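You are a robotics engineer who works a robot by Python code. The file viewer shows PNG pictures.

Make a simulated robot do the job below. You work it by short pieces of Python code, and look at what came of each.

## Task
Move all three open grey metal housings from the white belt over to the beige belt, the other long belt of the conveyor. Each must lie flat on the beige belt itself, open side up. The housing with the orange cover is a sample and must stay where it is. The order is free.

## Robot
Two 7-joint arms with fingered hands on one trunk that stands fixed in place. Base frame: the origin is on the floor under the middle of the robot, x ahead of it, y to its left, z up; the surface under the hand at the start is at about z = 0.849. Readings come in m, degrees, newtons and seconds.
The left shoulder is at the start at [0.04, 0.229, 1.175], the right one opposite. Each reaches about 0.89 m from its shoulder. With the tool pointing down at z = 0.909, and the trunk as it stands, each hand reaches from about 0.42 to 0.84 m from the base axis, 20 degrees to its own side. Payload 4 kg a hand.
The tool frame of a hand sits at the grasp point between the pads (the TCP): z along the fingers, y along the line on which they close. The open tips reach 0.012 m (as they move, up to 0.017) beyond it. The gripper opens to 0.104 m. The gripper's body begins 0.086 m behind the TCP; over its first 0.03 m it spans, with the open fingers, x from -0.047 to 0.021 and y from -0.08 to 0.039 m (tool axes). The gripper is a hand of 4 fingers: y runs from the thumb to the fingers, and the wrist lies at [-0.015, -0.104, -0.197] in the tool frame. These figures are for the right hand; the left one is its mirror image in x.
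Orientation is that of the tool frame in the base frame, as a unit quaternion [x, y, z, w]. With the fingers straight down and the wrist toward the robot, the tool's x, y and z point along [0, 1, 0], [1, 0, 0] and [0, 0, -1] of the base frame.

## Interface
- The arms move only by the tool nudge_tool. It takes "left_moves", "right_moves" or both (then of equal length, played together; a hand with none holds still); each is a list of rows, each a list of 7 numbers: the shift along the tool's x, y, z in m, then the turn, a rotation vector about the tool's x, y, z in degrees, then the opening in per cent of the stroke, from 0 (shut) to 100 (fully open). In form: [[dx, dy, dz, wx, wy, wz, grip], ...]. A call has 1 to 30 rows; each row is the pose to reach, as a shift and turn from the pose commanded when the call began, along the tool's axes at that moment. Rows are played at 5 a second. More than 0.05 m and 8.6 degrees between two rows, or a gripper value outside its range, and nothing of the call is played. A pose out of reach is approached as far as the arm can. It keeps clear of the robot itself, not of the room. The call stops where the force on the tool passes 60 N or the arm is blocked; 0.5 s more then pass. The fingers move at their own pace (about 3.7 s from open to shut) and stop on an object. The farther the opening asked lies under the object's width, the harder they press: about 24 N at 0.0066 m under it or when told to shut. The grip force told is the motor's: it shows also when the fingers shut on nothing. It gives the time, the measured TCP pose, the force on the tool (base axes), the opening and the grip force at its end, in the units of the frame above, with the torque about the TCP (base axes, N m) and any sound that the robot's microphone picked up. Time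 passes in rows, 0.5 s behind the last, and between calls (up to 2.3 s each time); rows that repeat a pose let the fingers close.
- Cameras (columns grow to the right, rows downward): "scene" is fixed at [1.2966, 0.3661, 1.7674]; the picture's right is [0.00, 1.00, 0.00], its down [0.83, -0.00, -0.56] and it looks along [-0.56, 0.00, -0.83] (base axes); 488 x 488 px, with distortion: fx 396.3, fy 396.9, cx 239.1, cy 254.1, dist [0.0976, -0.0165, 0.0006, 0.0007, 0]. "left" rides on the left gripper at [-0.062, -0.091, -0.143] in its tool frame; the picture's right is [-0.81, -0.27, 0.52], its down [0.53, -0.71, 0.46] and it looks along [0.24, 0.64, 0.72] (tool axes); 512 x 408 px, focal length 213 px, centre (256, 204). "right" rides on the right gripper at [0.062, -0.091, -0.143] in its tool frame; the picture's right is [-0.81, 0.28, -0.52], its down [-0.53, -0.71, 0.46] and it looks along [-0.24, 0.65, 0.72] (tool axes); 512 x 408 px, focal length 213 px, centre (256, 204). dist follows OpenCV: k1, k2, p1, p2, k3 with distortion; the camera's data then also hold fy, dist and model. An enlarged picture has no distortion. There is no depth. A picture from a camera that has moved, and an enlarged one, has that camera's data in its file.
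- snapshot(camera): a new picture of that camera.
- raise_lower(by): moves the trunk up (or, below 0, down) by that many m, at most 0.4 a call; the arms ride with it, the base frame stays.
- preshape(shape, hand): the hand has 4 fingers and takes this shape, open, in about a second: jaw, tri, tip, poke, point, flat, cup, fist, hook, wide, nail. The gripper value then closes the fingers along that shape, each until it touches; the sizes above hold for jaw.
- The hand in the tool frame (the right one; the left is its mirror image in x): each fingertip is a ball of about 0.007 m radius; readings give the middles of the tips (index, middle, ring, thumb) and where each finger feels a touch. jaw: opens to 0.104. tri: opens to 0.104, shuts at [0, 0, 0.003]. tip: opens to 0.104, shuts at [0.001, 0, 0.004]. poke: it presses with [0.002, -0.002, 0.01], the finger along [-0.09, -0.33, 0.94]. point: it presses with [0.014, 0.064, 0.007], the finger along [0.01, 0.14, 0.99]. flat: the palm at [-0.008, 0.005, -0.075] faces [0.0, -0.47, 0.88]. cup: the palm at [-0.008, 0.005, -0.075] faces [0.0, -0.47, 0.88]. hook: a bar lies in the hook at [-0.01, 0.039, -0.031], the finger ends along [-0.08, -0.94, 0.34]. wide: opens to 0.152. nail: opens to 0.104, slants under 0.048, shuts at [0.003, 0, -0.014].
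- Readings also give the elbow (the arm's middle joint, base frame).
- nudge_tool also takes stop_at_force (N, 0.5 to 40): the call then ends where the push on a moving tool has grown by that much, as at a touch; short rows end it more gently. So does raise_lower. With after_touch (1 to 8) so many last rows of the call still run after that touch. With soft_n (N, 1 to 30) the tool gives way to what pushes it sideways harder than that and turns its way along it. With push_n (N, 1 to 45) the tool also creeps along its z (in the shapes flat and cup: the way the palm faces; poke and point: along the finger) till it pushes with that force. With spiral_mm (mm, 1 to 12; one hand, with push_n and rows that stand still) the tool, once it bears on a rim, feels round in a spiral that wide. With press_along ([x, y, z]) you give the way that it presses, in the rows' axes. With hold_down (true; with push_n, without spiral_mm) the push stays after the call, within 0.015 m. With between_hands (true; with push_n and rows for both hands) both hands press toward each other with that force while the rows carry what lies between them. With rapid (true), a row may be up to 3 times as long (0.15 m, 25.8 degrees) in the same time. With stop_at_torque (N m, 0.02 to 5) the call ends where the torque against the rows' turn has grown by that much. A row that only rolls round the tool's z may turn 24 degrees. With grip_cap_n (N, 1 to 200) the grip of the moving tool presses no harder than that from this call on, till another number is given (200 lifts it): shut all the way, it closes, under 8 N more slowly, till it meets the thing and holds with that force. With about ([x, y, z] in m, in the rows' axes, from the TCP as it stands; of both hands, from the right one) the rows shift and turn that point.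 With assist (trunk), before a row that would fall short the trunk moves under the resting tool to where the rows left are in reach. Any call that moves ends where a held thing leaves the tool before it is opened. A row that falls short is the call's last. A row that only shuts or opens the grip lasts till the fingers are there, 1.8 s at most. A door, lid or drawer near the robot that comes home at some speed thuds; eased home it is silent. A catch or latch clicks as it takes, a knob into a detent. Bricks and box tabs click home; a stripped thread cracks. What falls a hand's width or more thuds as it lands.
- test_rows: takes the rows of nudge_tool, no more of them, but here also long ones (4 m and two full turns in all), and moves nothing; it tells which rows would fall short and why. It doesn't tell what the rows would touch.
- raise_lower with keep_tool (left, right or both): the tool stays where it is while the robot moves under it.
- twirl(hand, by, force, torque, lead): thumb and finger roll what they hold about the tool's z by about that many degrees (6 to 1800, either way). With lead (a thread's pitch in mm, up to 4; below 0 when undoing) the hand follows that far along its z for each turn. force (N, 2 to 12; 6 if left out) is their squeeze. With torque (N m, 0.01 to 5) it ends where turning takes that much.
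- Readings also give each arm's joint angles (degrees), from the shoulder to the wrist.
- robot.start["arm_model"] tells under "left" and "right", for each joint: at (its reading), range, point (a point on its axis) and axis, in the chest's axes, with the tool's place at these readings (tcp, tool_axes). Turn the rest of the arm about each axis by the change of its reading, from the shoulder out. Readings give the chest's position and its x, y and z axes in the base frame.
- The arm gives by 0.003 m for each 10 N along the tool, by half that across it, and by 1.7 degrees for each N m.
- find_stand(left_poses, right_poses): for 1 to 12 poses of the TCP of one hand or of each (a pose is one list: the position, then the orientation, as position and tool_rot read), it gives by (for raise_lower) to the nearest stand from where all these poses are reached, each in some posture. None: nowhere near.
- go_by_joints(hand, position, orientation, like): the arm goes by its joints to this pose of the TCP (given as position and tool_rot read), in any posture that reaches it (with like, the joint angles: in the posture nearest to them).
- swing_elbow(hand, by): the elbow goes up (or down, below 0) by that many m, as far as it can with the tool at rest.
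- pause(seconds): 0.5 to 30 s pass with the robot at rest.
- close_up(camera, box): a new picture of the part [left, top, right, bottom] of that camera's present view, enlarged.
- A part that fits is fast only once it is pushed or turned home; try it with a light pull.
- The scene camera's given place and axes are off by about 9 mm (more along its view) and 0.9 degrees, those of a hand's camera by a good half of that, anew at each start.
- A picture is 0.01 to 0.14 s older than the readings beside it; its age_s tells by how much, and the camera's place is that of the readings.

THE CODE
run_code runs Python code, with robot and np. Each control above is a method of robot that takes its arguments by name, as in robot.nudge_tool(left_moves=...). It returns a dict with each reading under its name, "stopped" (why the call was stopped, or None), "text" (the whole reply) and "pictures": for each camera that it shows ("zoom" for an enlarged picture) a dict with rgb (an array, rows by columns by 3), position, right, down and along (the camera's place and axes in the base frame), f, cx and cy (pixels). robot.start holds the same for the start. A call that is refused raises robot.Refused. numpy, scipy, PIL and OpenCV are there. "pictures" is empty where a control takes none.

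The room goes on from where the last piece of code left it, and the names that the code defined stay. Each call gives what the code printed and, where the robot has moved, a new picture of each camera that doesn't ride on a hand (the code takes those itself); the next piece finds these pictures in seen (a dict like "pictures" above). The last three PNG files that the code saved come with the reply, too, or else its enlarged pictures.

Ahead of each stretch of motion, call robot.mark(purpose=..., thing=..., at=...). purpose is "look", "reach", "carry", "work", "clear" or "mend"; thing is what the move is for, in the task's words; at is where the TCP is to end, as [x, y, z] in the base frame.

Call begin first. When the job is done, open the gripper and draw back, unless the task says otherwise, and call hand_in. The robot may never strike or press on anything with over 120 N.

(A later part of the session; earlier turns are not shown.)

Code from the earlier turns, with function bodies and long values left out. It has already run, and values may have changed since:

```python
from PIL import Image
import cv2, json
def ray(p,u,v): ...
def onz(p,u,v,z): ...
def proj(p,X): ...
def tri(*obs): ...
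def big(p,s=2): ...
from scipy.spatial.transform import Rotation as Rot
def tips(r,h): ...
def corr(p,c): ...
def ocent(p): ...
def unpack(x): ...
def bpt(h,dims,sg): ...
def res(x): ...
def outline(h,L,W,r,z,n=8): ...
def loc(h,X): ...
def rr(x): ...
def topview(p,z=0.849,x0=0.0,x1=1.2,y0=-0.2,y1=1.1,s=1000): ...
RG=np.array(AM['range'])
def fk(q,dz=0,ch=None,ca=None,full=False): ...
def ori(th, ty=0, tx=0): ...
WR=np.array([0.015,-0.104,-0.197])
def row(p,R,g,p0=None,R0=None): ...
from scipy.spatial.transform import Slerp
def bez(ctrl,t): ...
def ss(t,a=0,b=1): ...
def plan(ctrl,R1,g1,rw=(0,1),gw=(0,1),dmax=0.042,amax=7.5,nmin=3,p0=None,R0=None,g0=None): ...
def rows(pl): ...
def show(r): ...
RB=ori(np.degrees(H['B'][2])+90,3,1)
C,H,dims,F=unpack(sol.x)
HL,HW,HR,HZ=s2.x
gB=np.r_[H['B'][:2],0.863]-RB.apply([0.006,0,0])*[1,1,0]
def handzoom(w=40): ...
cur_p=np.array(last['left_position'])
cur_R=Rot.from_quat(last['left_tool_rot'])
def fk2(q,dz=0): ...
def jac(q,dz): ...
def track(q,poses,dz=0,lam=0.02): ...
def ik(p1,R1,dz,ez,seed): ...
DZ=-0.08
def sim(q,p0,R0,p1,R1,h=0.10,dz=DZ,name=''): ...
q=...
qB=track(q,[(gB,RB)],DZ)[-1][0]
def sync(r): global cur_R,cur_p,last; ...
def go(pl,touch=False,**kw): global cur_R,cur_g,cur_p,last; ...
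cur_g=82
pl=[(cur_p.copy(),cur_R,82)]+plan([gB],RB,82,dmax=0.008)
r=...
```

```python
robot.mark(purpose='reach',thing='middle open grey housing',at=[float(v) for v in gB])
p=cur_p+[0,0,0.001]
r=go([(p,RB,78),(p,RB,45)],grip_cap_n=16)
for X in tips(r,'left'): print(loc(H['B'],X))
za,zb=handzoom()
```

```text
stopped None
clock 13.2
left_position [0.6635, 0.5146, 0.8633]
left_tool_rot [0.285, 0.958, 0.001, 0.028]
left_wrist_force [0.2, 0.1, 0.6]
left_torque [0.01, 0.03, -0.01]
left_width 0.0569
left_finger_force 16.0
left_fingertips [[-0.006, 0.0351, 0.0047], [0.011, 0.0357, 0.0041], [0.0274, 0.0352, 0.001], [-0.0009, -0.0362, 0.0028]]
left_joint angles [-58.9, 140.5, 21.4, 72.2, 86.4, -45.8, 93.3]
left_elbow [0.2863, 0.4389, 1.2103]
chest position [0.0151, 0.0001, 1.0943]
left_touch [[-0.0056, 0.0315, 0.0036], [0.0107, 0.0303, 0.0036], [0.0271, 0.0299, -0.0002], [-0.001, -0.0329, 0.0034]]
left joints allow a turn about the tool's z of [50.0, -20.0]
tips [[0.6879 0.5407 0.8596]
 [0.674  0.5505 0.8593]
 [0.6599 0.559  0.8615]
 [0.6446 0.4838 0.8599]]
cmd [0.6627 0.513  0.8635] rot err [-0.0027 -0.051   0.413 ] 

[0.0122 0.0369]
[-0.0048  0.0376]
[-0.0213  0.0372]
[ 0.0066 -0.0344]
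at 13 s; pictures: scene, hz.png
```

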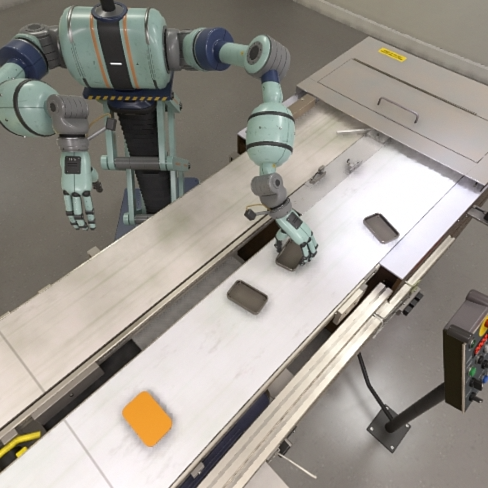

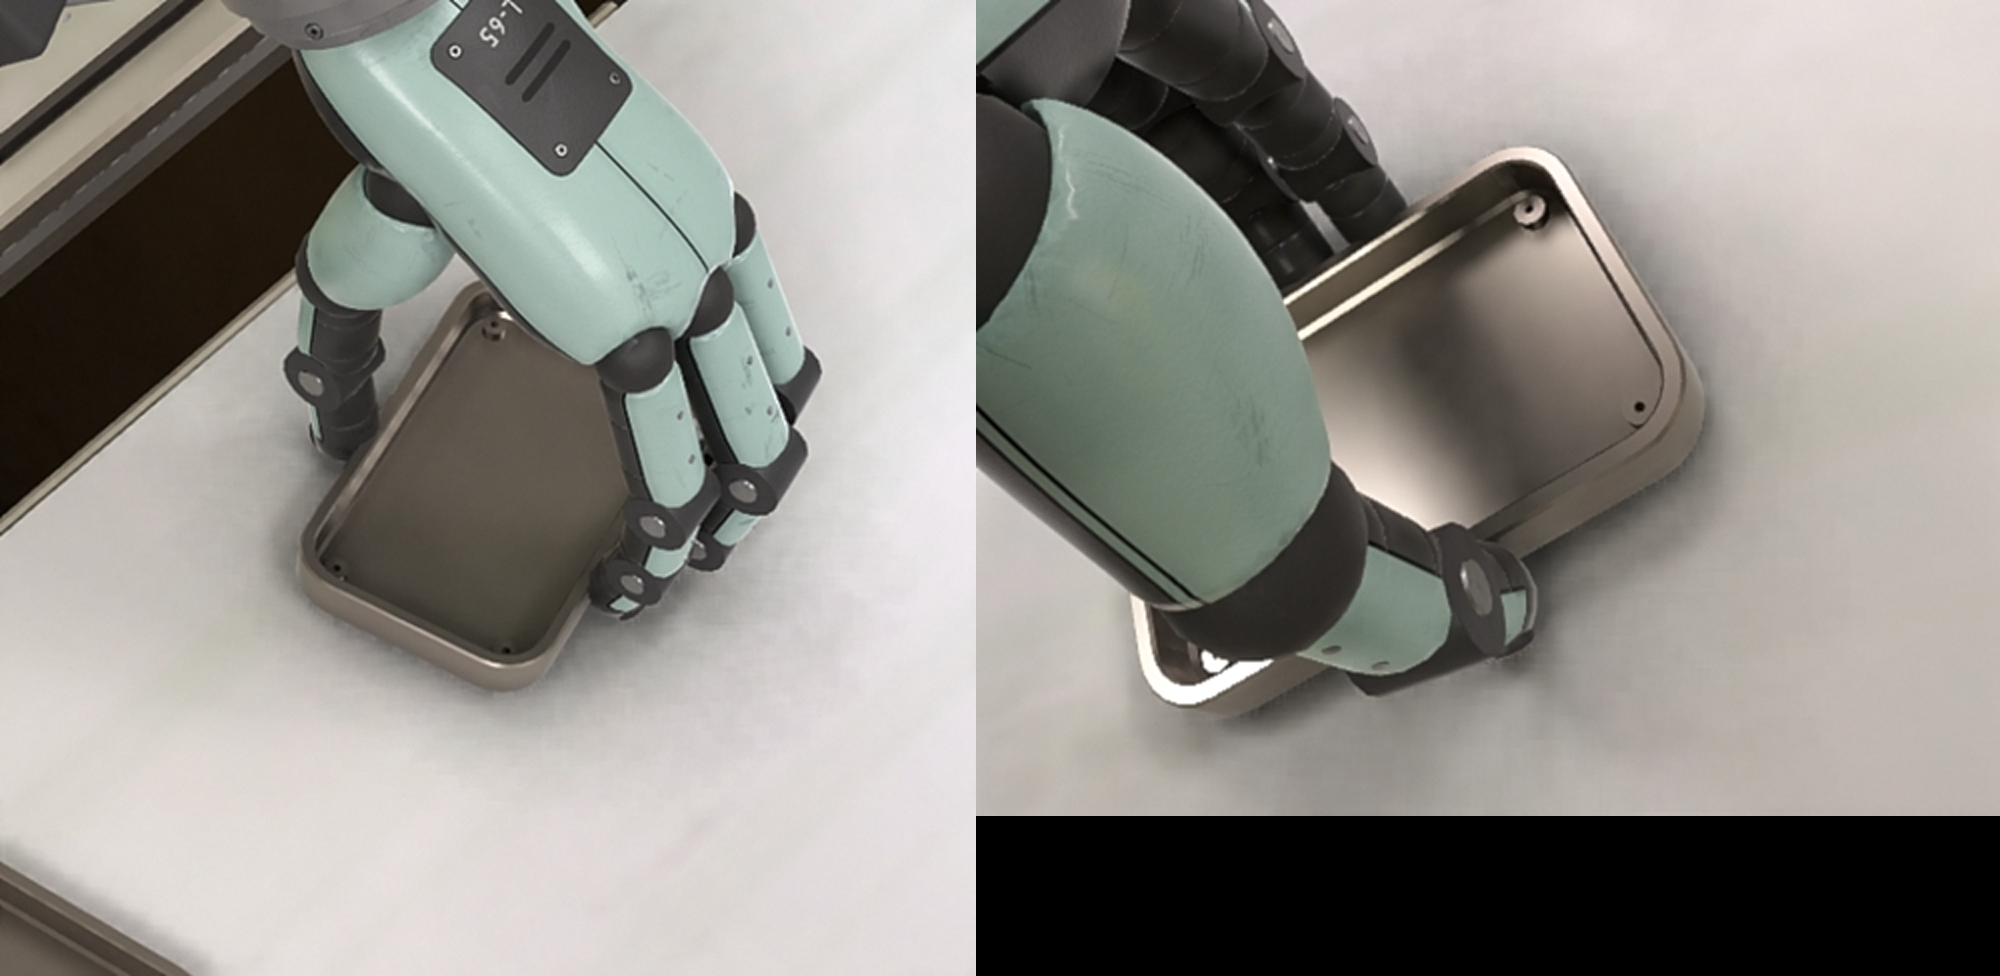

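```python
RBp=ori(30,3,1);pB=np.array([0.418,0.395,0.8635])
hov=pB+[0,0,0.012]
pl=plan([cur_p+[0,0,.07],cur_p+[0,0,.09],hov+[0,0,.08],hov+[0,0,.05],hov],RBp,45,rw=(.2,.85),dmax=0.036)
print(len(pl),robot.test_rows(left_moves=rows(pl+[(pB-[0,0,.003],RBp,45)]))['text'])
o=track(last['left_joint angles'],pl,DZ);print(o[-1],min(a[1][2] for a in o))
robot.mark(purpose='carry',thing='middle open grey housing',at=[float(v) for v in pB])
r=go(pl)
za,zb=handzoom()
```

```text
22 every row is in reach
left fingertips at the last pose, as now bent (base frame): [[0.452, 0.409, 0.856], [0.444, 0.424, 0.855], [0.436, 0.438, 0.857], [0.387, 0.378, 0.855]]
(array([ -7.3974, 114.3982,  -9.0862, 138.4709,  50.0594, -57.3436, 101.6021]), array([0.0876, 0.5446, 1.2279]), np.float64(3.780102678932253e-05)) 1.2125235889177777
stopped None
clock 18.6
left_position [0.4188, 0.3984, 0.874]
left_tool_rot [0.502, 0.864, -0.006, 0.026]
left_wrist_force [0.1, 0.2, -0.5]
left_torque [0.02, 0.01, -0.02]
left_width 0.0554
left_finger_force 15.5
left_fingertips [[-0.0056, 0.0343, 0.004], [0.011, 0.0357, 0.0041], [0.0267, 0.0351, -0.0001], [0.0003, -0.0384, 0.003]]
left_joint angles [-4.8, 108.9, -9.8, 138.2, 49.1, -60.9, 97.6]
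left_elbow [0.0775, 0.5556, 1.1999]
chest position [0.0148, 0.0002, 1.0941]
left_touch [[-0.0062, 0.0303, 0.0043], [0.0109, 0.0304, 0.0038], [0.027, 0.0294, 0.0004], [0.0003, -0.034, 0.003]]
left joints allow a turn about the tool's z of [360.0, -110.0]
tips [[0.4515 0.4104 0.8708]
 [0.4445 0.4255 0.8699]
 [0.4361 0.439  0.8733]
 [0.3854 0.3795 0.8704]]
cmd [0.418  0.395  0.8755] rot err [0.1126 0.0719 0.2863]
at 19 s; pictures: scene, hz.png
```

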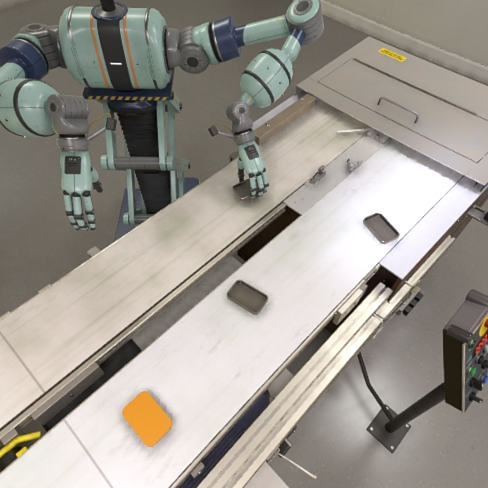

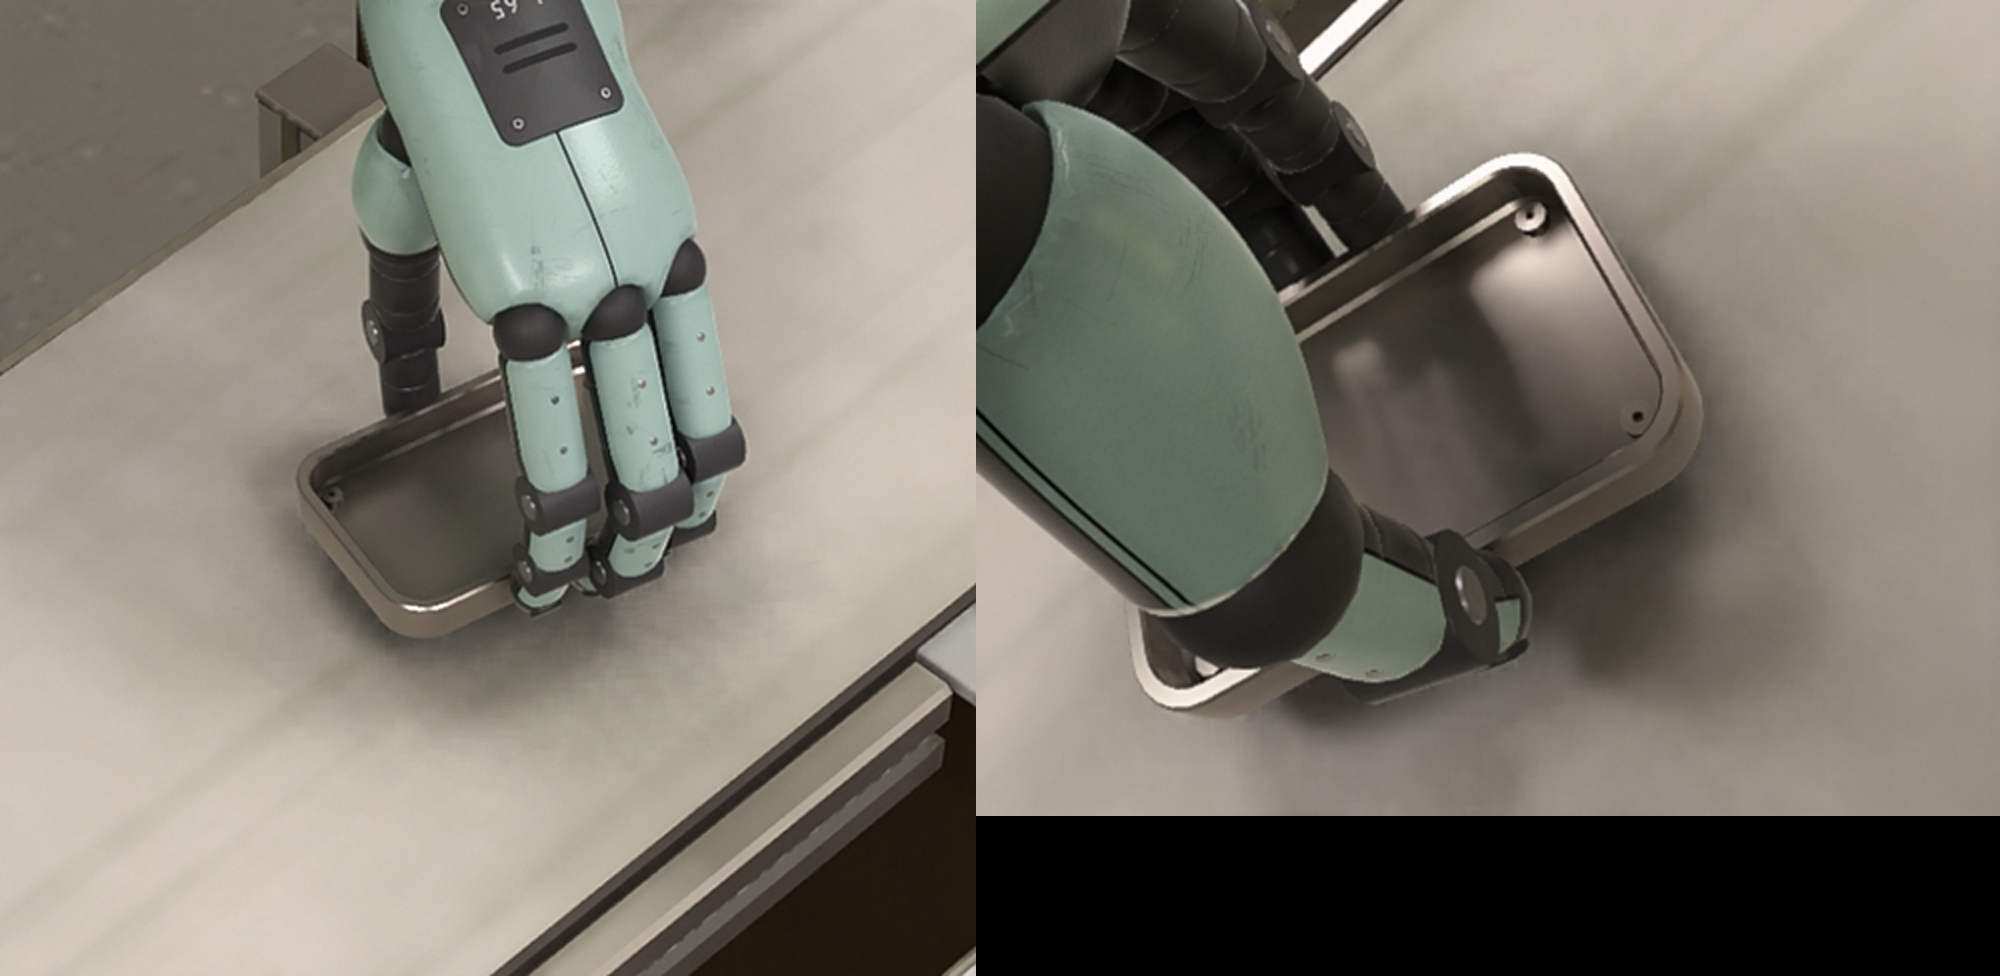

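```python
pl=[(np.r_[pB[:2],z],RBp,45) for z in (0.8725,0.8695,0.867,0.865,0.8635,0.8625,0.8615,0.8605)]
r=go(pl,touch=True,stop_at_force=2.5)
if r['stopped'] or r['left_wrist_force'][2]>1:
    robot.mark(purpose='clear',thing='middle open grey housing',at=[float(v) for v in cur_p+[0,0,.08]])
    r=go([(cur_p.copy(),cur_R,82)])
za,zb=handzoom()
```

```text
stopped stopped in row 8 (left hand): the force on the tool changed by as much as was asked; the commanded pose now lies on the row's line, as far along as the tool got
clock 21.0
left_position [0.4173, 0.3971, 0.8623]
left_tool_rot [0.502, 0.864, -0.007, 0.027]
left_wrist_force [-0.5, 0.0, -0.5]
left_torque [-0.01, -0.01, -0.02]
left_width 0.0564
left_finger_force 15.8
left_fingertips [[-0.0052, 0.0347, 0.0044], [0.0113, 0.0345, 0.0036], [0.0264, 0.035, -0.0001], [-0.0009, -0.0379, 0.0032]]
left_joint angles [-8.0, 108.6, -9.2, 138.2, 46.3, -60.4, 99.7]
left_elbow [0.084, 0.5578, 1.1951]
chest position [0.0148, 0.0003, 1.0939]
left_touch [[-0.0057, 0.0308, 0.0034], [0.0105, 0.0298, 0.0047], [0.0271, 0.0291, 0.0005], [-0.0011, -0.0331, 0.003]]
left joints allow a turn about the tool's z of [360.0, -110.0]
stopped in row 8 (left hand) the force on the tool changed by as much as was asked; the commanded pose now lies on the row's line, as far along as the tool got
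tips [[0.4502 0.4096 0.8587]
 [0.4418 0.4239 0.8586]
 [0.4346 0.4374 0.8615]
 [0.385  0.3774 0.8586]]
cmd [0.418  0.395  0.8605] rot err [ 0.1545 -0.0847  0.2838] 

stopped None
clock 22.3
left_position [0.4173, 0.3972, 0.8624]
left_tool_rot [0.503, 0.864, -0.006, 0.025]
left_wrist_force [0.2, -0.7, -0.3]
left_torque [0.0, 0.0, -0.03]
left_width 0.0874
left_finger_force 0.0
left_fingertips [[-0.0062, 0.0485, 0.004], [0.0108, 0.0489, 0.0041], [0.0263, 0.0497, 0.0003], [0.0002, -0.0511, 0.0033]]
left_joint angles [-8.0, 108.7, -9.2, 138.1, 46.3, -60.4, 99.6]
left_elbow [0.084, 0.5578, 1.1951]
chest position [0.0148, 0.0002, 1.094]
left_mean force [-0.06, -0.06, 0.32]
right_mean force [-0.03, 0.02, 0.01]
left joints allow a turn about the tool's z of [360.0, -110.0]
tips [[0.4627 0.4156 0.8594]
 [0.4546 0.4306 0.8585]
 [0.4476 0.4446 0.8615]
 [0.3729 0.372  0.8583]]
cmd [0.4173 0.3971 0.8623] rot err [0.0191 0.2564 0.1005]
at 22 s; pictures: scene, hz.png
```

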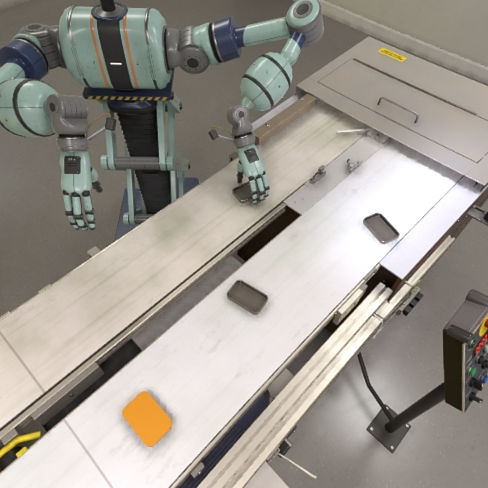

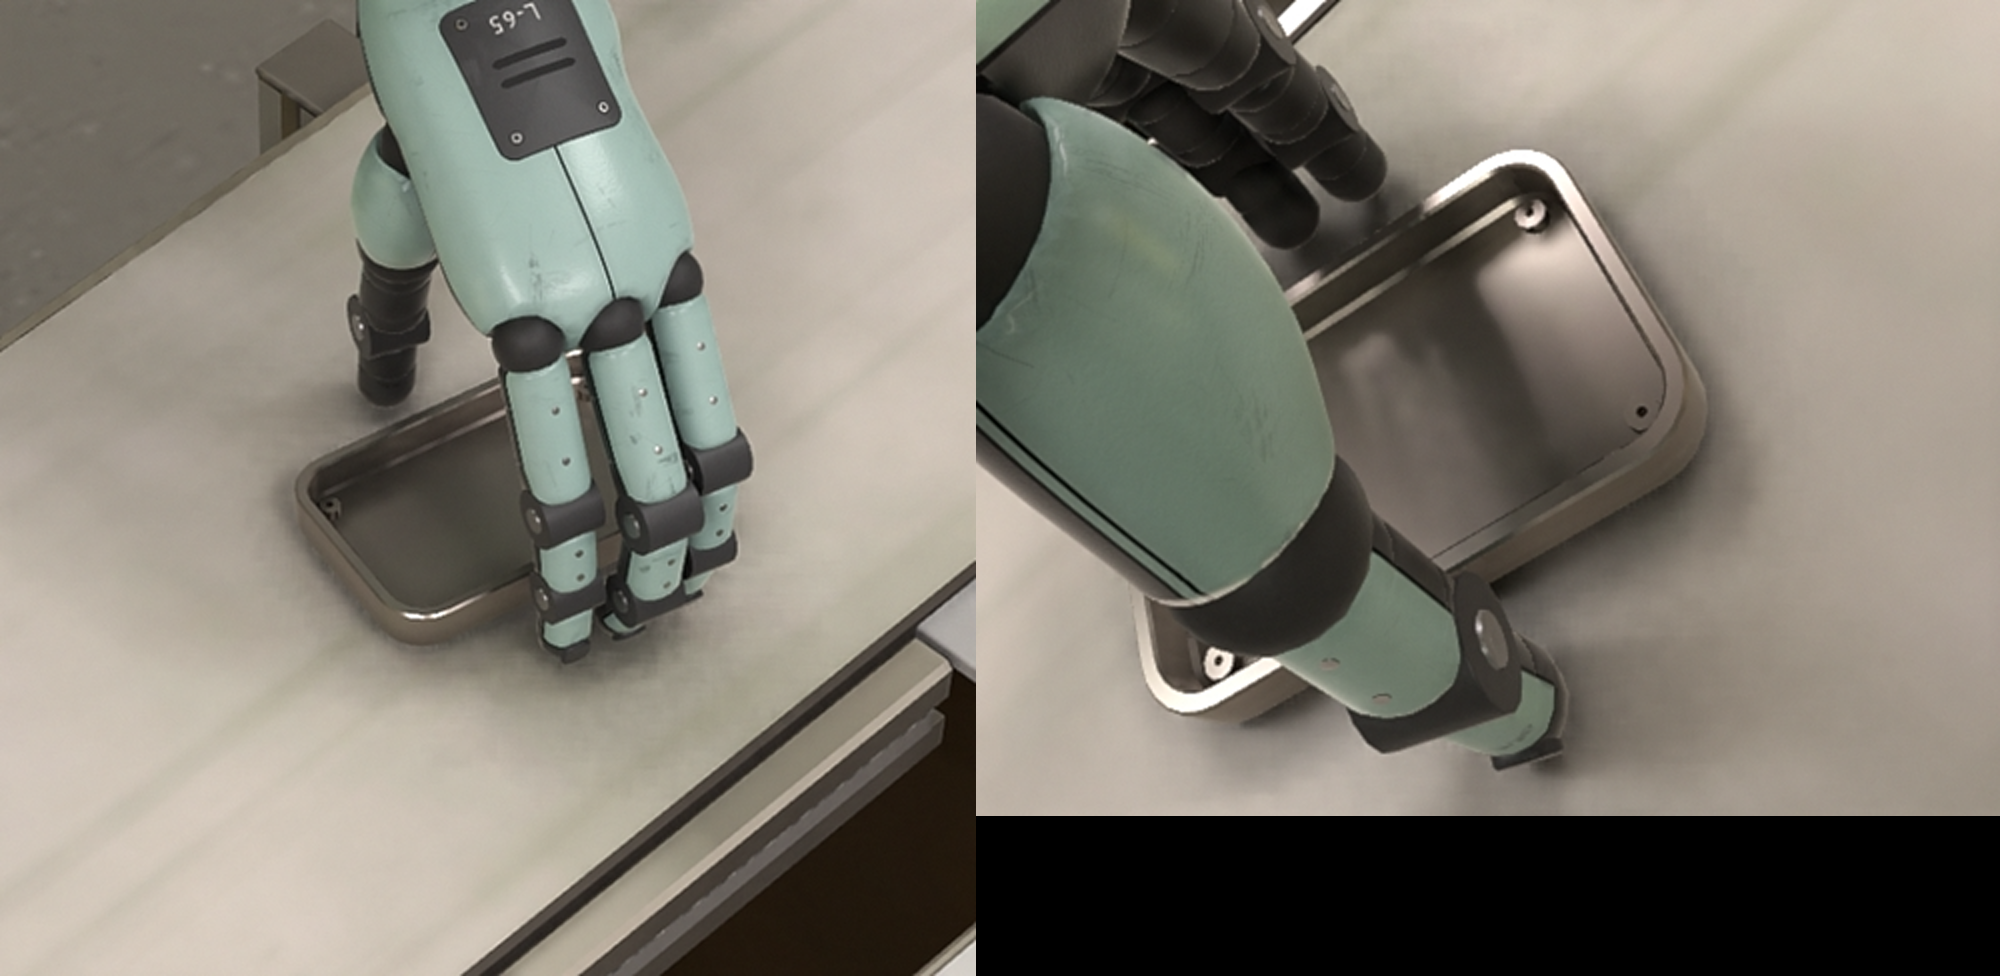

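```python
TIP=np.array([[-0.0057,0.035,0.0043],[0.011,0.0355,0.004],[0.027,0.035,0.0003],[-0.0003,-0.038,0.003]])
def grasp(n,th,ty,tx,xoff,clear=0.0078):
    R=ori(th,ty,tx);T=R.apply(TIP)
    xd=ori(th).apply([1,0,0])
    p=np.r_[H[n][:2],0.849+clear-T[:,2].min()]-xd*xoff
    return p,R
gA,RA=grasp('A',np.degrees(H['A'][2])-90,-20,1.5,0.007)
gC,RC=grasp('C',np.degrees(H['C'][2])+90,18,4,-0.008)
for n,p,R in (('A',gA,RA),('C',gC,RC)):
    w=p+R.apply(WR);print(n,p,np.linalg.norm(w-[.04,.229,1.094]),[(loc(H[n],X).round(4),round(X[2]-.849,4)) for X in p+R.apply(TIP)])
    pre=p+[0,0,0.04]
    pl=plan([cur_p+[0,0,.09],cur_p+[0,0,.11],pre+[0,0,.07],pre+[0,0,.04],pre],R,82,rw=(.22,.9))
    dn=[(p+[0,0,h],R,82) for h in (0.02,0)]
    print(len(pl),robot.test_rows(left_moves=rows((pl+dn)[-30:]))['text'])
    for a in track(last['left_joint angles'],pl+dn,DZ)[::2]: print('   ',a[0].round(0),a[1].round(2),round(a[2],4))
```

```text
A [0.7877 0.3833 0.8619] 0.6524484660079976 [(array([-0.0109, -0.0351]), np.float64(0.0078)), (array([ 0.0047, -0.0355]), np.float64(0.0138)), (array([ 0.0185, -0.0348]), np.float64(0.0227)), (array([-0.0063,  0.0379]), np.float64(0.009))]
25 left hand would fall short: row 18, 19, 20, 21, 22, 23, 24, 25, 26, 27 (row 18: joint 1, 2 at its end (1 is at the shoulder); short by 0.013 m and 3.0 degrees; another posture of the arm reaches the last pose; with assist the robot looks for a place from which the rows are in reach)
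left fingertips at the last pose, as now bent (base frame): [[0.827, 0.352, 0.858], [0.836, 0.365, 0.863], [0.845, 0.376, 0.873], [0.748, 0.413, 0.858]]
    [ -7. 110. -10. 138.  48. -60.  99.] [0.08 0.55 1.2 ] 0.0
    [ -4. 112. -10. 138.  51. -59.  98.] [0.08 0.55 1.21] 0.0
    [ -2. 114.  -9. 138.  57. -58.  96.] [0.07 0.54 1.23] 0.0
    [ -3. 117.  -4. 135.  62. -57.  92.] [0.08 0.54 1.25] 0.0
    [-11. 120.   4. 128.  67. -53.  84.] [0.1  0.52 1.26] 0.0
    [-24. 127.  13. 115.  72. -44.  72.] [0.15 0.5  1.28] 0.0
    [-37. 135.  21.  98.  83. -34.  53.] [0.21 0.47 1.28] 0.0
    [-52. 139.  31.  79.  99. -31.  23.] [0.27 0.44 1.24] 0.0
    [-64. 143.  43.  61. 113. -33.  -6.] [0.31 0.42 1.2 ] 0.0066
    [-64. 146.  38.  50. 135. -32. -32.] [0.32 0.41 1.2 ] 0.1063
    [-64. 146.  36.  46. 145. -32. -45.] [0.32 0.41 1.2 ] 0.1595
    [-64. 146.  34.  46. 150. -31. -50.] [0.32 0.41 1.2 ] 0.175
    [-64. 146.  33.  46. 152. -30. -51.] [0.32 0.41 1.2 ] 0.179
    [-64. 146.  31.  48. 156. -26. -54.] [0.32 0.41 1.2 ] 0.227
C [0.5589 0.778  0.863 ] 0.6526688039980981 [(array([-0.0013,  0.0351]), np.float64(0.0141)), (array([-0.0172,  0.0359]), np.float64(0.0093)), (array([-0.0336,  0.0355]), np.float64(0.0078)), (array([-0.0068, -0.0377]), np.float64(0.0086))]
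28 left hand would fall short: row 24, 25, 26, 27, 28, 29, 30 (row 24: joint 1 at its end (1 is at the shoulder); short by 0.004 m and 1.0 degrees; another posture of the arm reaches the last pose; with assist the robot looks for a place from which the rows are in reach)
left fingertips at the last pose, as now bent (base frame): [[0.545, 0.825, 0.865], [0.531, 0.818, 0.86], [0.515, 0.812, 0.859], [0.584, 0.733, 0.857]]
    [ -7. 110. -10. 138.  48. -60.  99.] [0.08 0.56 1.2 ] 0.0
    [ -5. 111. -10. 138.  51. -59.  98.] [0.08 0.55 1.21] 0.0
    [ -1. 114. -11. 138.  55. -58.  96.] [0.07 0.55 1.23] 0.0
    [  3. 117. -12. 137.  60. -56.  93.] [0.06 0.54 1.24] 0.0
    [  6. 118. -13. 133.  64. -56.  92.] [0.05 0.54 1.25] 0.0
    [  6. 119. -14. 126.  66. -57.  93.] [0.05 0.53 1.26] 0.0
    [  1. 117. -12. 115.  67. -59.  95.] [0.07 0.54 1.25] 0.0
    [-11. 116.  -4. 100.  68. -60.  98.] [0.1  0.54 1.24] 0.0
    [-27. 118.   5.  83.  73. -58. 102.] [0.14 0.53 1.23] 0.0001
    [-43. 123.  12.  66.  80. -58. 106.] [0.19 0.51 1.22] 0.0
    [-55. 127.  16.  53.  87. -60. 110.] [0.23 0.5  1.19] 0.0
    [-63. 129.  19.  44.  92. -62. 112.] [0.25 0.49 1.17] 0.0001
    [-64. 132.  15.  41.  98. -62. 114.] [0.27 0.48 1.17] 0.0305
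    [-64. 133.  11.  41. 103. -60. 114.] [0.27 0.48 1.17] 0.0345
    [-64. 135.   7.  41. 107. -57. 115.] [0.27 0.47 1.18] 0.0744
at 22 s; pictures: scene
```

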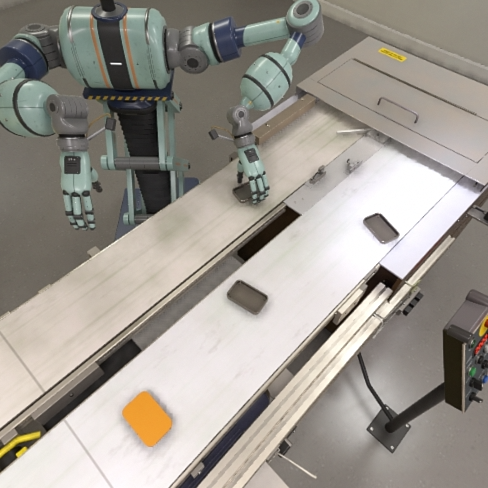

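```python
up=cur_p+[0.01,0.015,0.08]
qu=track(last['left_joint angles'],[(cur_p+[0,0,.04],cur_R),(up,cur_R)],DZ)[-1][0]
for n,p,R in (('A',gA,RA),('C',gC,RC)):
  for ez in (1.10,1.13):
    pre=p+[0,0,0.06]
    q1,e,er=ik(pre,R,DZ,ez,np.array([80,60,-80,60,80,-70,80.]));print(n,ez,q1.round(0),e,er)
    for t in np.linspace(0,1,9):
        pp,RR,pts=fk2(qu+(q1-qu)*t,DZ);print('   ',pp.round(3),'lowest tip',(pp+RR.apply(TIP*[1,1.4,1]))[:,2].min().round(3),'elbow',pts[3].round(2))
    print('  down',track(q1,[(p+[0,0,.03],R),(p,R)],DZ)[-1])
```

```text
A 1.1 [ 91.  36. -86.  42.  91. -51. -36.] [0.3379 0.4047 1.1   ] 2.5198944549013342e-14
    [0.427 0.412 0.942] lowest tip 0.938 elbow [0.06 0.53 1.26]
    [0.456 0.472 0.937] lowest tip 0.932 elbow [0.04 0.56 1.2 ]
    [0.483 0.511 0.911] lowest tip 0.904 elbow [0.05 0.57 1.14]
    [0.519 0.525 0.874] lowest tip 0.866 elbow [0.08 0.57 1.08]
    [0.565 0.514 0.84 ] lowest tip 0.832 elbow [0.13 0.56 1.04]
    [0.619 0.485 0.82 ] lowest tip 0.814 elbow [0.18 0.54 1.03]
    [0.677 0.448 0.824] lowest tip 0.819 elbow [0.24 0.5  1.03]
    [0.734 0.412 0.856] lowest tip 0.85 elbow [0.3  0.46 1.06]
    [0.788 0.383 0.922] lowest tip 0.917 elbow [0.34 0.4  1.1 ]
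  down (array([ 85.0133,  35.3401, -85.995 ,  41.3337,  91.0929, -45.1408, -37.0573]), array([0.3377, 0.4034, 1.0711]), np.float64(7.322827788091536e-05))
A 1.13 [  99.   35. -109.   42.  110.  -44.  -38.] [0.3377 0.4015 1.13  ] 1.15484543030194e-14
    [0.427 0.412 0.942] lowest tip 0.938 elbow [0.06 0.53 1.26]
    [0.446 0.468 0.922] lowest tip 0.914 elbow [0.04 0.56 1.2 ]
    [0.468 0.496 0.882] lowest tip 0.87 elbow [0.05 0.57 1.13]
    [0.502 0.495 0.835] lowest tip 0.819 elbow [0.08 0.57 1.08]
    [0.547 0.472 0.797] lowest tip 0.78 elbow [0.13 0.56 1.04]
    [0.601 0.438 0.777] lowest tip 0.764 elbow [0.19 0.53 1.03]
    [0.661 0.408 0.786] lowest tip 0.778 elbow [0.25 0.5  1.04]
    [0.725 0.389 0.83 ] lowest tip 0.826 elbow [0.3  0.45 1.08]
    [0.788 0.383 0.922] lowest tip 0.917 elbow [0.34 0.4  1.13]
  down (array([  92.8868,   34.5092, -108.7357,   41.3404,  110.6029,  -38.1749,  -39.0592]), array([0.3404, 0.4003, 1.1003]), np.float64(8.42779969032172e-05))
C 1.1 [ 92.  59. -91.  41.  47. -82. 106.] [0.2418 0.5097 1.1   ] 1.8444410139024814e-15
    [0.427 0.412 0.942] lowest tip 0.938 elbow [0.06 0.53 1.26]
    [0.458 0.505 0.955] lowest tip 0.949 elbow [0.04 0.55 1.22]
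    [0.471 0.588 0.944] lowest tip 0.938 elbow [0.03 0.57 1.17]
    [0.479 0.652 0.916] lowest tip 0.906 elbow [0.05 0.57 1.13]
    [0.489 0.696 0.881] lowest tip 0.868 elbow [0.07 0.57 1.09]
    [0.505 0.724 0.854] lowest tip 0.84 elbow [0.11 0.57 1.07]
    [0.525 0.743 0.846] lowest tip 0.834 elbow [0.16 0.55 1.06]
    [0.545 0.76  0.867] lowest tip 0.859 elbow [0.2  0.53 1.07]
    [0.559 0.778 0.923] lowest tip 0.917 elbow [0.24 0.51 1.1 ]
  down (array([ 84.6888,  58.6177, -91.1465,  39.4153,  48.3309, -76.4942, 110.5181]), array([0.2445, 0.5072, 1.0754]), np.float64(7.045157416584546e-05))
C 1.13 [ 104.   57. -121.   41.   65.  -76.  110.] [0.2449 0.5053 1.13  ] 2.662339119324154e-13
    [0.427 0.412 0.942] lowest tip 0.938 elbow [0.06 0.53 1.26]
    [0.446 0.505 0.936] lowest tip 0.93 elbow [0.03 0.55 1.21]
    [0.452 0.578 0.903] lowest tip 0.891 elbow [0.03 0.57 1.16]
    [0.458 0.627 0.854] lowest tip 0.837 elbow [0.05 0.57 1.12]
    [0.471 0.656 0.808] lowest tip 0.788 elbow [0.08 0.57 1.08]
    [0.491 0.677 0.779] lowest tip 0.76 elbow [0.12 0.56 1.07]
    [0.517 0.701 0.782] lowest tip 0.766 elbow [0.17 0.55 1.07]
    [0.542 0.736 0.827] lowest tip 0.817 elbow [0.21 0.53 1.09]
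    [0.559 0.778 0.923] lowest tip 0.917 elbow [0.24 0.51 1.13]
  down (array([  96.6191,   56.7961, -120.7701,   39.4266,   66.4917,  -70.4155,  114.5738]), array([0.251 , 0.5028, 1.1038]), np.float64(8.763727170158536e-05))
at 22 s; pictures: none, as the robot has not moved
```

```python
def plan2(p1,R1,g1,h,n=28,xw=(0.15,0.95),rw=(0.15,0.9),uw=(0,0.35),dw=(0.65,1),gw=(0.1,0.6),side=(0,0),p0=None,R0=None,g0=None):
    p0=cur_p if p0 is None else p0;R0=cur_R if R0 is None else R0;g0=cur_g if g0 is None else g0
    sl=Slerp([0,1],Rot.concatenate([R0,R1]));out=[]
    for t in np.arange(1,n+1)/n:
        s=ss(t,*xw);xy=p0[:2]+(p1[:2]-p0[:2])*s+4*s*(1-s)*np.array(side)
        z=p0[2]+(h-p0[2])*ss(t,*uw)+(p1[2]-h)*ss(t,*dw)
        out.append((np.r_[xy,z],sl(ss(t,*rw)),g0+(g1-g0)*ss(t,*gw)))
    return out
def steps(pl):
    ps=[cur_p]+[a[0] for a in pl];Rs=[cur_R]+[a[1] for a in pl]
    return round(max(np.linalg.norm(a-b) for a,b in zip(ps,ps[1:])),3),round(max(np.degrees((a.inv()*b).magnitude()) for a,b in zip(Rs,Rs[1:])),1)
pre=gA+[0,0,.04]
for h in (0.93,0.98):
  for rw,xw in (((0.08,0.55),(0.15,0.95)),((0.08,0.55),(0.3,0.97)),((0.08,0.55),(0.45,1))):
    pl=plan2(pre,RA,82,h,rw=rw,xw=xw,uw=(0,.3))
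    dn=[(gA+[0,0,z],RA,82) for z in (0.02,0)]
    o=track(last['left_joint angles'],pl+dn,DZ)
    print(h,rw,xw,steps(pl),robot.test_rows(left_moves=rows(pl+dn))['text'][:140]);print('    j1,j2',[tuple(a[0][:2].round().astype(int).tolist()) for a in o[::3]],o[-1][0].round())
```

```text
0.93 (0.08, 0.55) (0.15, 0.95) (np.float64(0.025), np.float64(7.6)) left hand would fall short: row 23, 24, 25, 26, 27, 28, 29, 30 (row 23: joint 1, 2 at its end (1 is at the shoulder); short by 0.012 m and 0
    j1,j2 [(-7, 110), (-1, 114), (2, 120), (-8, 125), (-23, 139), (-35, 146), (-46, 146), (-59, 146), (-64, 146), (-64, 146)] [-64. 146.  31.  48. -24.  26. 126.]
0.93 (0.08, 0.55) (0.3, 0.97) (np.float64(0.03), np.float64(7.6)) left hand would fall short: row 24, 25, 26, 27, 28, 29, 30 (row 24: joint 1, 2 at its end (1 is at the shoulder); short by 0.012 m and 0.0 d
    j1,j2 [(-7, 110), (-1, 114), (6, 121), (6, 126), (-8, 134), (-25, 146), (-38, 146), (-52, 146), (-64, 146), (-64, 146)] [-64. 146.  31.  48. -23.  26. 126.]
0.93 (0.08, 0.55) (0.45, 1) (np.float64(0.036), np.float64(7.6)) left hand would fall short: row 25, 26, 27, 28, 29, 30 (row 25: joint 1, 2 at its end (1 is at the shoulder); short by 0.004 m and 0.0 degre
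    j1,j2 [(-7, 110), (-1, 114), (6, 121), (8, 126), (5, 133), (-7, 137), (-26, 146), (-43, 146), (-59, 146), (-64, 146)] [-64. 146.  30.  48. -22.  26. 125.]
0.98 (0.08, 0.55) (0.15, 0.95) (np.float64(0.025), np.float64(7.6)) left hand would fall short: row 23, 24, 25, 26, 27, 28, 29, 30 (row 23: joint 1, 2 at its end (1 is at the shoulder); short by 0.007 m and 0
    j1,j2 [(-6, 110), (3, 117), (8, 124), (-1, 125), (-17, 126), (-34, 129), (-49, 135), (-63, 142), (-64, 146), (-64, 146)] [-64. 146.  31.  48. 156. -26. -54.]
0.98 (0.08, 0.55) (0.3, 0.97) (np.float64(0.03), np.float64(7.6)) left hand would fall short: row 24, 25, 26, 27, 28, 29, 30 (row 24: joint 1, 2 at its end (1 is at the shoulder); short by 0.008 m and 0.0 d
    j1,j2 [(-6, 110), (3, 117), (12, 125), (14, 127), (2, 125), (-18, 126), (-38, 132), (-57, 138), (-64, 146), (-64, 146)] [-64. 146.  31.  48. 156. -26. -54.]
0.98 (0.08, 0.55) (0.45, 1) (np.float64(0.037), np.float64(7.6)) left hand would fall short: row 26, 27, 28, 29, 30 (row 26: joint 1, 2 at its end (1 is at the shoulder); short by 0.023 m and 0.0 degrees; 
    j1,j2 [(-6, 110), (3, 117), (12, 125), (16, 128), (16, 129), (5, 124), (-20, 127), (-46, 134), (-64, 143), (-64, 146)] [-64. 146.  31.  48. 156. -26. -54.]
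at 22 s; pictures: scene
```

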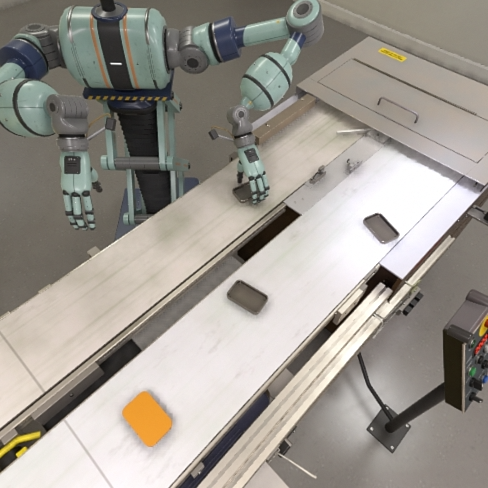

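```python
up=cur_p+[0.02,0.04,0.115]
plu=plan([cur_p+[0,0,.07],up],cur_R,82,dmax=0.035)
qu=track(last['left_joint angles'],plu,DZ)[-1][0];print(len(plu),qu)
for n,p,R,places in (('C',gC,RC,[([.515,.305],75),([.515,.305],90),([.61,.215],90),([.61,.215],105)]),('A',gA,RA,[([.605,.215],-34.4),([.515,.305],-34.4)])):
  for ez in (1.07,1.09,1.11):
    pre=p+[-0.008,-0.015,0.115]
    q1,e,er=ik(pre,R,DZ,ez,np.array([80,60,-80,60,80,-70,80.]));print(n,ez,q1.round(0),e,round(er,4))
    pp=np.array([fk2(qu+(q1-qu)*t,DZ)[0] for t in np.linspace(0,1,15)]);print('   z range',pp[:,2].min().round(3),pp[:,2].max().round(3),'mid',pp[7].round(2))
    o=track(q1,[(p+[0,0,.06],R),(p+[0,0,.03],R),(p,R)],DZ)[-1];print('   down',o)
    for xy,th in places:
        ty,tx=(18,4) if n=='C' else (-20,1.5)
        sim(o[0],p,R,np.r_[xy,.863],ori(th,ty,tx),h=0.08,name=f'      {xy} {th}')
```

```text
6 [  9.3251 122.2356 -12.2726 128.9181  76.0945 -52.2088  78.5829]
C 1.07 [ 77.  58. -45.  48.  17. -96.  95.] [0.2421 0.5084 1.07  ] 0.0
   z range 0.971 1.036 mid [0.5  0.73 1.02]
   down (array([ 66.8872,  54.6243, -44.8551,  39.4174,  19.0198, -82.8795, 100.8098]), array([0.248 , 0.4974, 1.0296]), np.float64(7.138546522900886e-05))
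      [0.515, 0.305] 75 end [  77.   55.  -84.  124.   42. -113.  141.] elbow [0.26 0.49 1.05] min ez 1.02 margin [ 91.  78.  63.  19. 119.   2.  31.] err 0.0282
      [0.515, 0.305] 90 end [  94.   49. -104.  118.   58. -112.  162.] elbow [0.29 0.47 1.11] min ez 1.019 margin [ 72.  72.  43.  25. 105.   2.  10.] err 0.0576
      [0.61, 0.215] 90 end [  90.   28.  -99.   92.   57. -112.  155.] elbow [0.36 0.37 1.09] min ez 1.014 margin [ 76.  51.  48.  37. 106.   2.  17.] err 0.0531
      [0.61, 0.215] 105 end [  95.   22. -107.   82.   70. -112.  167.] elbow [0.37 0.33 1.12] min ez 1.018 margin [69. 45. 40. 37. 93.  2.  5.] err 0.0847
C 1.09 [ 84.  60. -63.  48.  29. -94.  99.] [0.2338 0.5153 1.09  ] 0.0
   z range 0.946 1.012 mid [0.49 0.72 0.98]
   down (array([ 73.2932,  57.2325, -63.2017,  39.4145,  31.2898, -80.8234, 105.2262]), array([0.2444, 0.5039, 1.048 ]), np.float64(6.835004288347469e-05))
      [0.515, 0.305] 75 end [  77.   55.  -84.  124.   42. -113.  141.] elbow [0.26 0.49 1.05] min ez 1.048 margin [ 91.  76.  63.  19. 119.   2.  31.] err 0.0154
      [0.515, 0.305] 90 end [  94.   49. -104.  118.   58. -112.  162.] elbow [0.29 0.47 1.11] min ez 1.048 margin [ 72.  72.  43.  25. 105.   2.  10.] err 0.0361
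      [0.61, 0.215] 90 end [  90.   28.  -99.   92.   57. -112.  155.] elbow [0.36 0.37 1.09] min ez 1.047 margin [ 76.  51.  48.  37. 106.   2.  17.] err 0.0256
      [0.61, 0.215] 105 end [  95.   22. -107.   82.   70. -112.  167.] elbow [0.37 0.33 1.12] min ez 1.048 margin [69. 45. 40. 37. 93.  2.  5.] err 0.0374
C 1.11 [ 93.  62. -81.  48.  39. -91. 103.] [0.2285 0.5185 1.11  ] 0.0
   z range 0.913 0.996 mid [0.48 0.71 0.94]
   down (array([ 80.6521,  58.481 , -81.5089,  39.414 ,  42.5681, -78.1329, 108.8642]), array([0.2438, 0.5068, 1.066 ]), np.float64(6.834683968670627e-05))
      [0.515, 0.305] 75 end [  78.   55.  -85.  124.   42. -112.  141.] elbow [0.26 0.49 1.05] min ez 1.051 margin [ 86.  74.  62.  19. 118.   2.  31.] err 0.0001
      [0.515, 0.305] 90 end [  94.   49. -104.  118.   58. -112.  162.] elbow [0.29 0.47 1.11] min ez 1.066 margin [ 72.  72.  43.  25. 105.   2.  10.] err 0.0171
      [0.61, 0.215] 90 end [  90.   28.  -99.   92.   57. -112.  155.] elbow [0.36 0.37 1.09] min ez 1.066 margin [ 76.  51.  48.  37. 106.   2.  17.] err 0.0104
      [0.61, 0.215] 105 end [  95.   22. -107.   82.   70. -112.  167.] elbow [0.37 0.33 1.12] min ez 1.066 margin [69. 45. 40. 37. 93.  2.  5.] err 0.015
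A 1.07 [ 81.  31. -45.  46.  59. -69. -36.] [0.3461 0.388  1.07  ] 0.0
   z range 0.929 0.997 mid [0.58 0.58 0.95]
   down (array([ 71.9601,  30.2642, -44.6076,  41.3304,  59.8346, -57.8888, -41.2699]), array([0.3399, 0.3841, 1.0201]), np.float64(6.239127535972171e-05))
      [0.605, 0.215] -34.4 end [ 54.  44. -49. 109.  42. -77.   9.] elbow [0.27 0.45 0.96] min ez 0.957 margin [ 97.  53.  98.  35. 104.  36. 131.] err 0.0002
      [0.515, 0.305] -34.4 end [ 42.  67. -41. 126.  51. -69.  11.] elbow [0.16 0.54 1.  ] min ez 0.997 margin [ 98.  53. 102.  18. 104.  41. 131.] err 0.0002
A 1.09 [ 86.  34. -61.  46.  70. -64. -33.] [0.3404 0.4003 1.09  ] 0.0
   z range 0.906 0.987 mid [0.58 0.56 0.92]
   down (array([ 76.356 ,  33.1516, -60.1215,  41.3301,  71.4203, -53.1989, -38.6953]), array([0.3379, 0.3952, 1.0383]), np.float64(6.481011952138825e-05))
      [0.605, 0.215] -34.4 end [ 67.  50. -67. 109.  47. -70.  18.] elbow [0.27 0.47 1.01] min ez 1.01 margin [ 92.  56.  80.  35.  93.  44. 133.] err 0.0002
      [0.515, 0.305] -34.4 end [ 60.  72. -63. 126.  52. -62.  17.] elbow [0.16 0.55 1.04] min ez 1.039 margin [ 93.  56.  84.  18.  93.  49. 133.] err 0.0002
A 1.11 [ 91.  36. -75.  46.  81. -60. -32.] [0.3361 0.407  1.11  ] 0.0
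   z range 0.883 0.981 mid [0.57 0.54 0.9 ]
   down (array([ 81.0009,  34.7699, -74.3872,  41.3314,  82.1045, -48.7668, -37.3534]), array([0.3374, 0.4013, 1.0562]), np.float64(6.866708567411762e-05))
      [0.605, 0.215] -34.4 end [ 79.  52. -83. 109.  50. -63.  24.] elbow [0.27 0.48 1.05] min ez 1.055 margin [ 85.  58.  64.  35.  82.  51. 135.] err 0.0002
      [0.515, 0.305] -34.4 end [ 76.  74. -81. 126.  52. -58.  20.] elbow [0.16 0.55 1.07] min ez 1.057 margin [ 86.  58.  66.  18.  82.  54. 135.] err 0.0002
at 22 s; pictures: none, as the robot has not moved
```

```python
preC=gC+[-0.008,-0.015,0.115]
q1,e,er=ik(preC,RC,DZ,1.092,np.array([80,60,-80,60,80,-70,80.]));print(q1)
robot.mark(purpose='clear',thing='middle open grey housing',at=[float(v) for v in up])
r=go(plu)
robot.mark(purpose='reach',thing='left open grey housing',at=[float(v) for v in gC])
try:
    r=robot.go_by_joints(hand='left',position=[float(v) for v in preC],orientation=[float(v) for v in RC.as_quat()],like=[float(v) for v in q1])
    show(r);sync(r)
except robot.Refused as ex: print('refused',ex)
L2=robot.snapshot(camera='left')['pictures']['left']
im=big(L2).copy()
for n in 'AC': cv2.polylines(im,[(2*proj(corr(L2,C['l']),outline(H[n],HL,HW,HR,HZ))).round().astype(np.int32)],True,(255,0,0),1)
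Image.fromarray(im).save('l2.png')
```

```text
[ 85.2329  60.6737 -64.5483  48.0351  29.9907 -93.6377  99.7561]
stopped None
clock 24.5
left_position [0.438, 0.4375, 0.9747]
left_tool_rot [0.503, 0.864, -0.006, 0.025]
left_wrist_force [0.1, -0.6, -0.6]
left_torque [-0.01, -0.04, 0.02]
left_width 0.0874
left_finger_force 0.0
left_fingertips [[-0.0062, 0.0485, 0.004], [0.0108, 0.0489, 0.0041], [0.0263, 0.0497, 0.0003], [0.0002, -0.0511, 0.0033]]
left_joint angles [11.1, 118.9, -12.6, 129.4, 73.8, -55.0, 78.6]
left_elbow [0.0364, 0.5342, 1.2605]
chest position [0.0148, 0.0002, 1.094]
left joints allow a turn about the tool's z of [220.0, -130.0]
tips [[0.4834 0.4559 0.9717]
 [0.4753 0.4709 0.9708]
 [0.4683 0.4849 0.9738]
 [0.3936 0.4123 0.9706]]
cmd [0.4373 0.4371 0.9773] rot err [0.0191 0.2564 0.1005] 

stopped None
clock 28.0
left_position [0.5496, 0.7646, 0.977]
left_tool_rot [-0.222, 0.962, 0.067, 0.144]
left_wrist_force [0.1, 0.5, -0.7]
left_torque [0.04, 0.02, 0.02]
left_width 0.0875
left_finger_force 0.1
left_fingertips [[-0.0062, 0.0485, 0.004], [0.0108, 0.0489, 0.0041], [0.0263, 0.0497, 0.0003], [0.0002, -0.0511, 0.0033]]
left_joint angles [83.0, 60.8, -59.8, 48.9, 28.0, -94.1, 99.3]
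left_elbow [0.231, 0.515, 1.0879]
chest position [0.015, 0.0, 1.0937]
tips [[0.5343 0.8112 0.9783]
 [0.5195 0.8046 0.973 ]
 [0.5049 0.7983 0.9719]
 [0.5731 0.7196 0.9705]]
at 28 s; pictures: scene, l2.png
```

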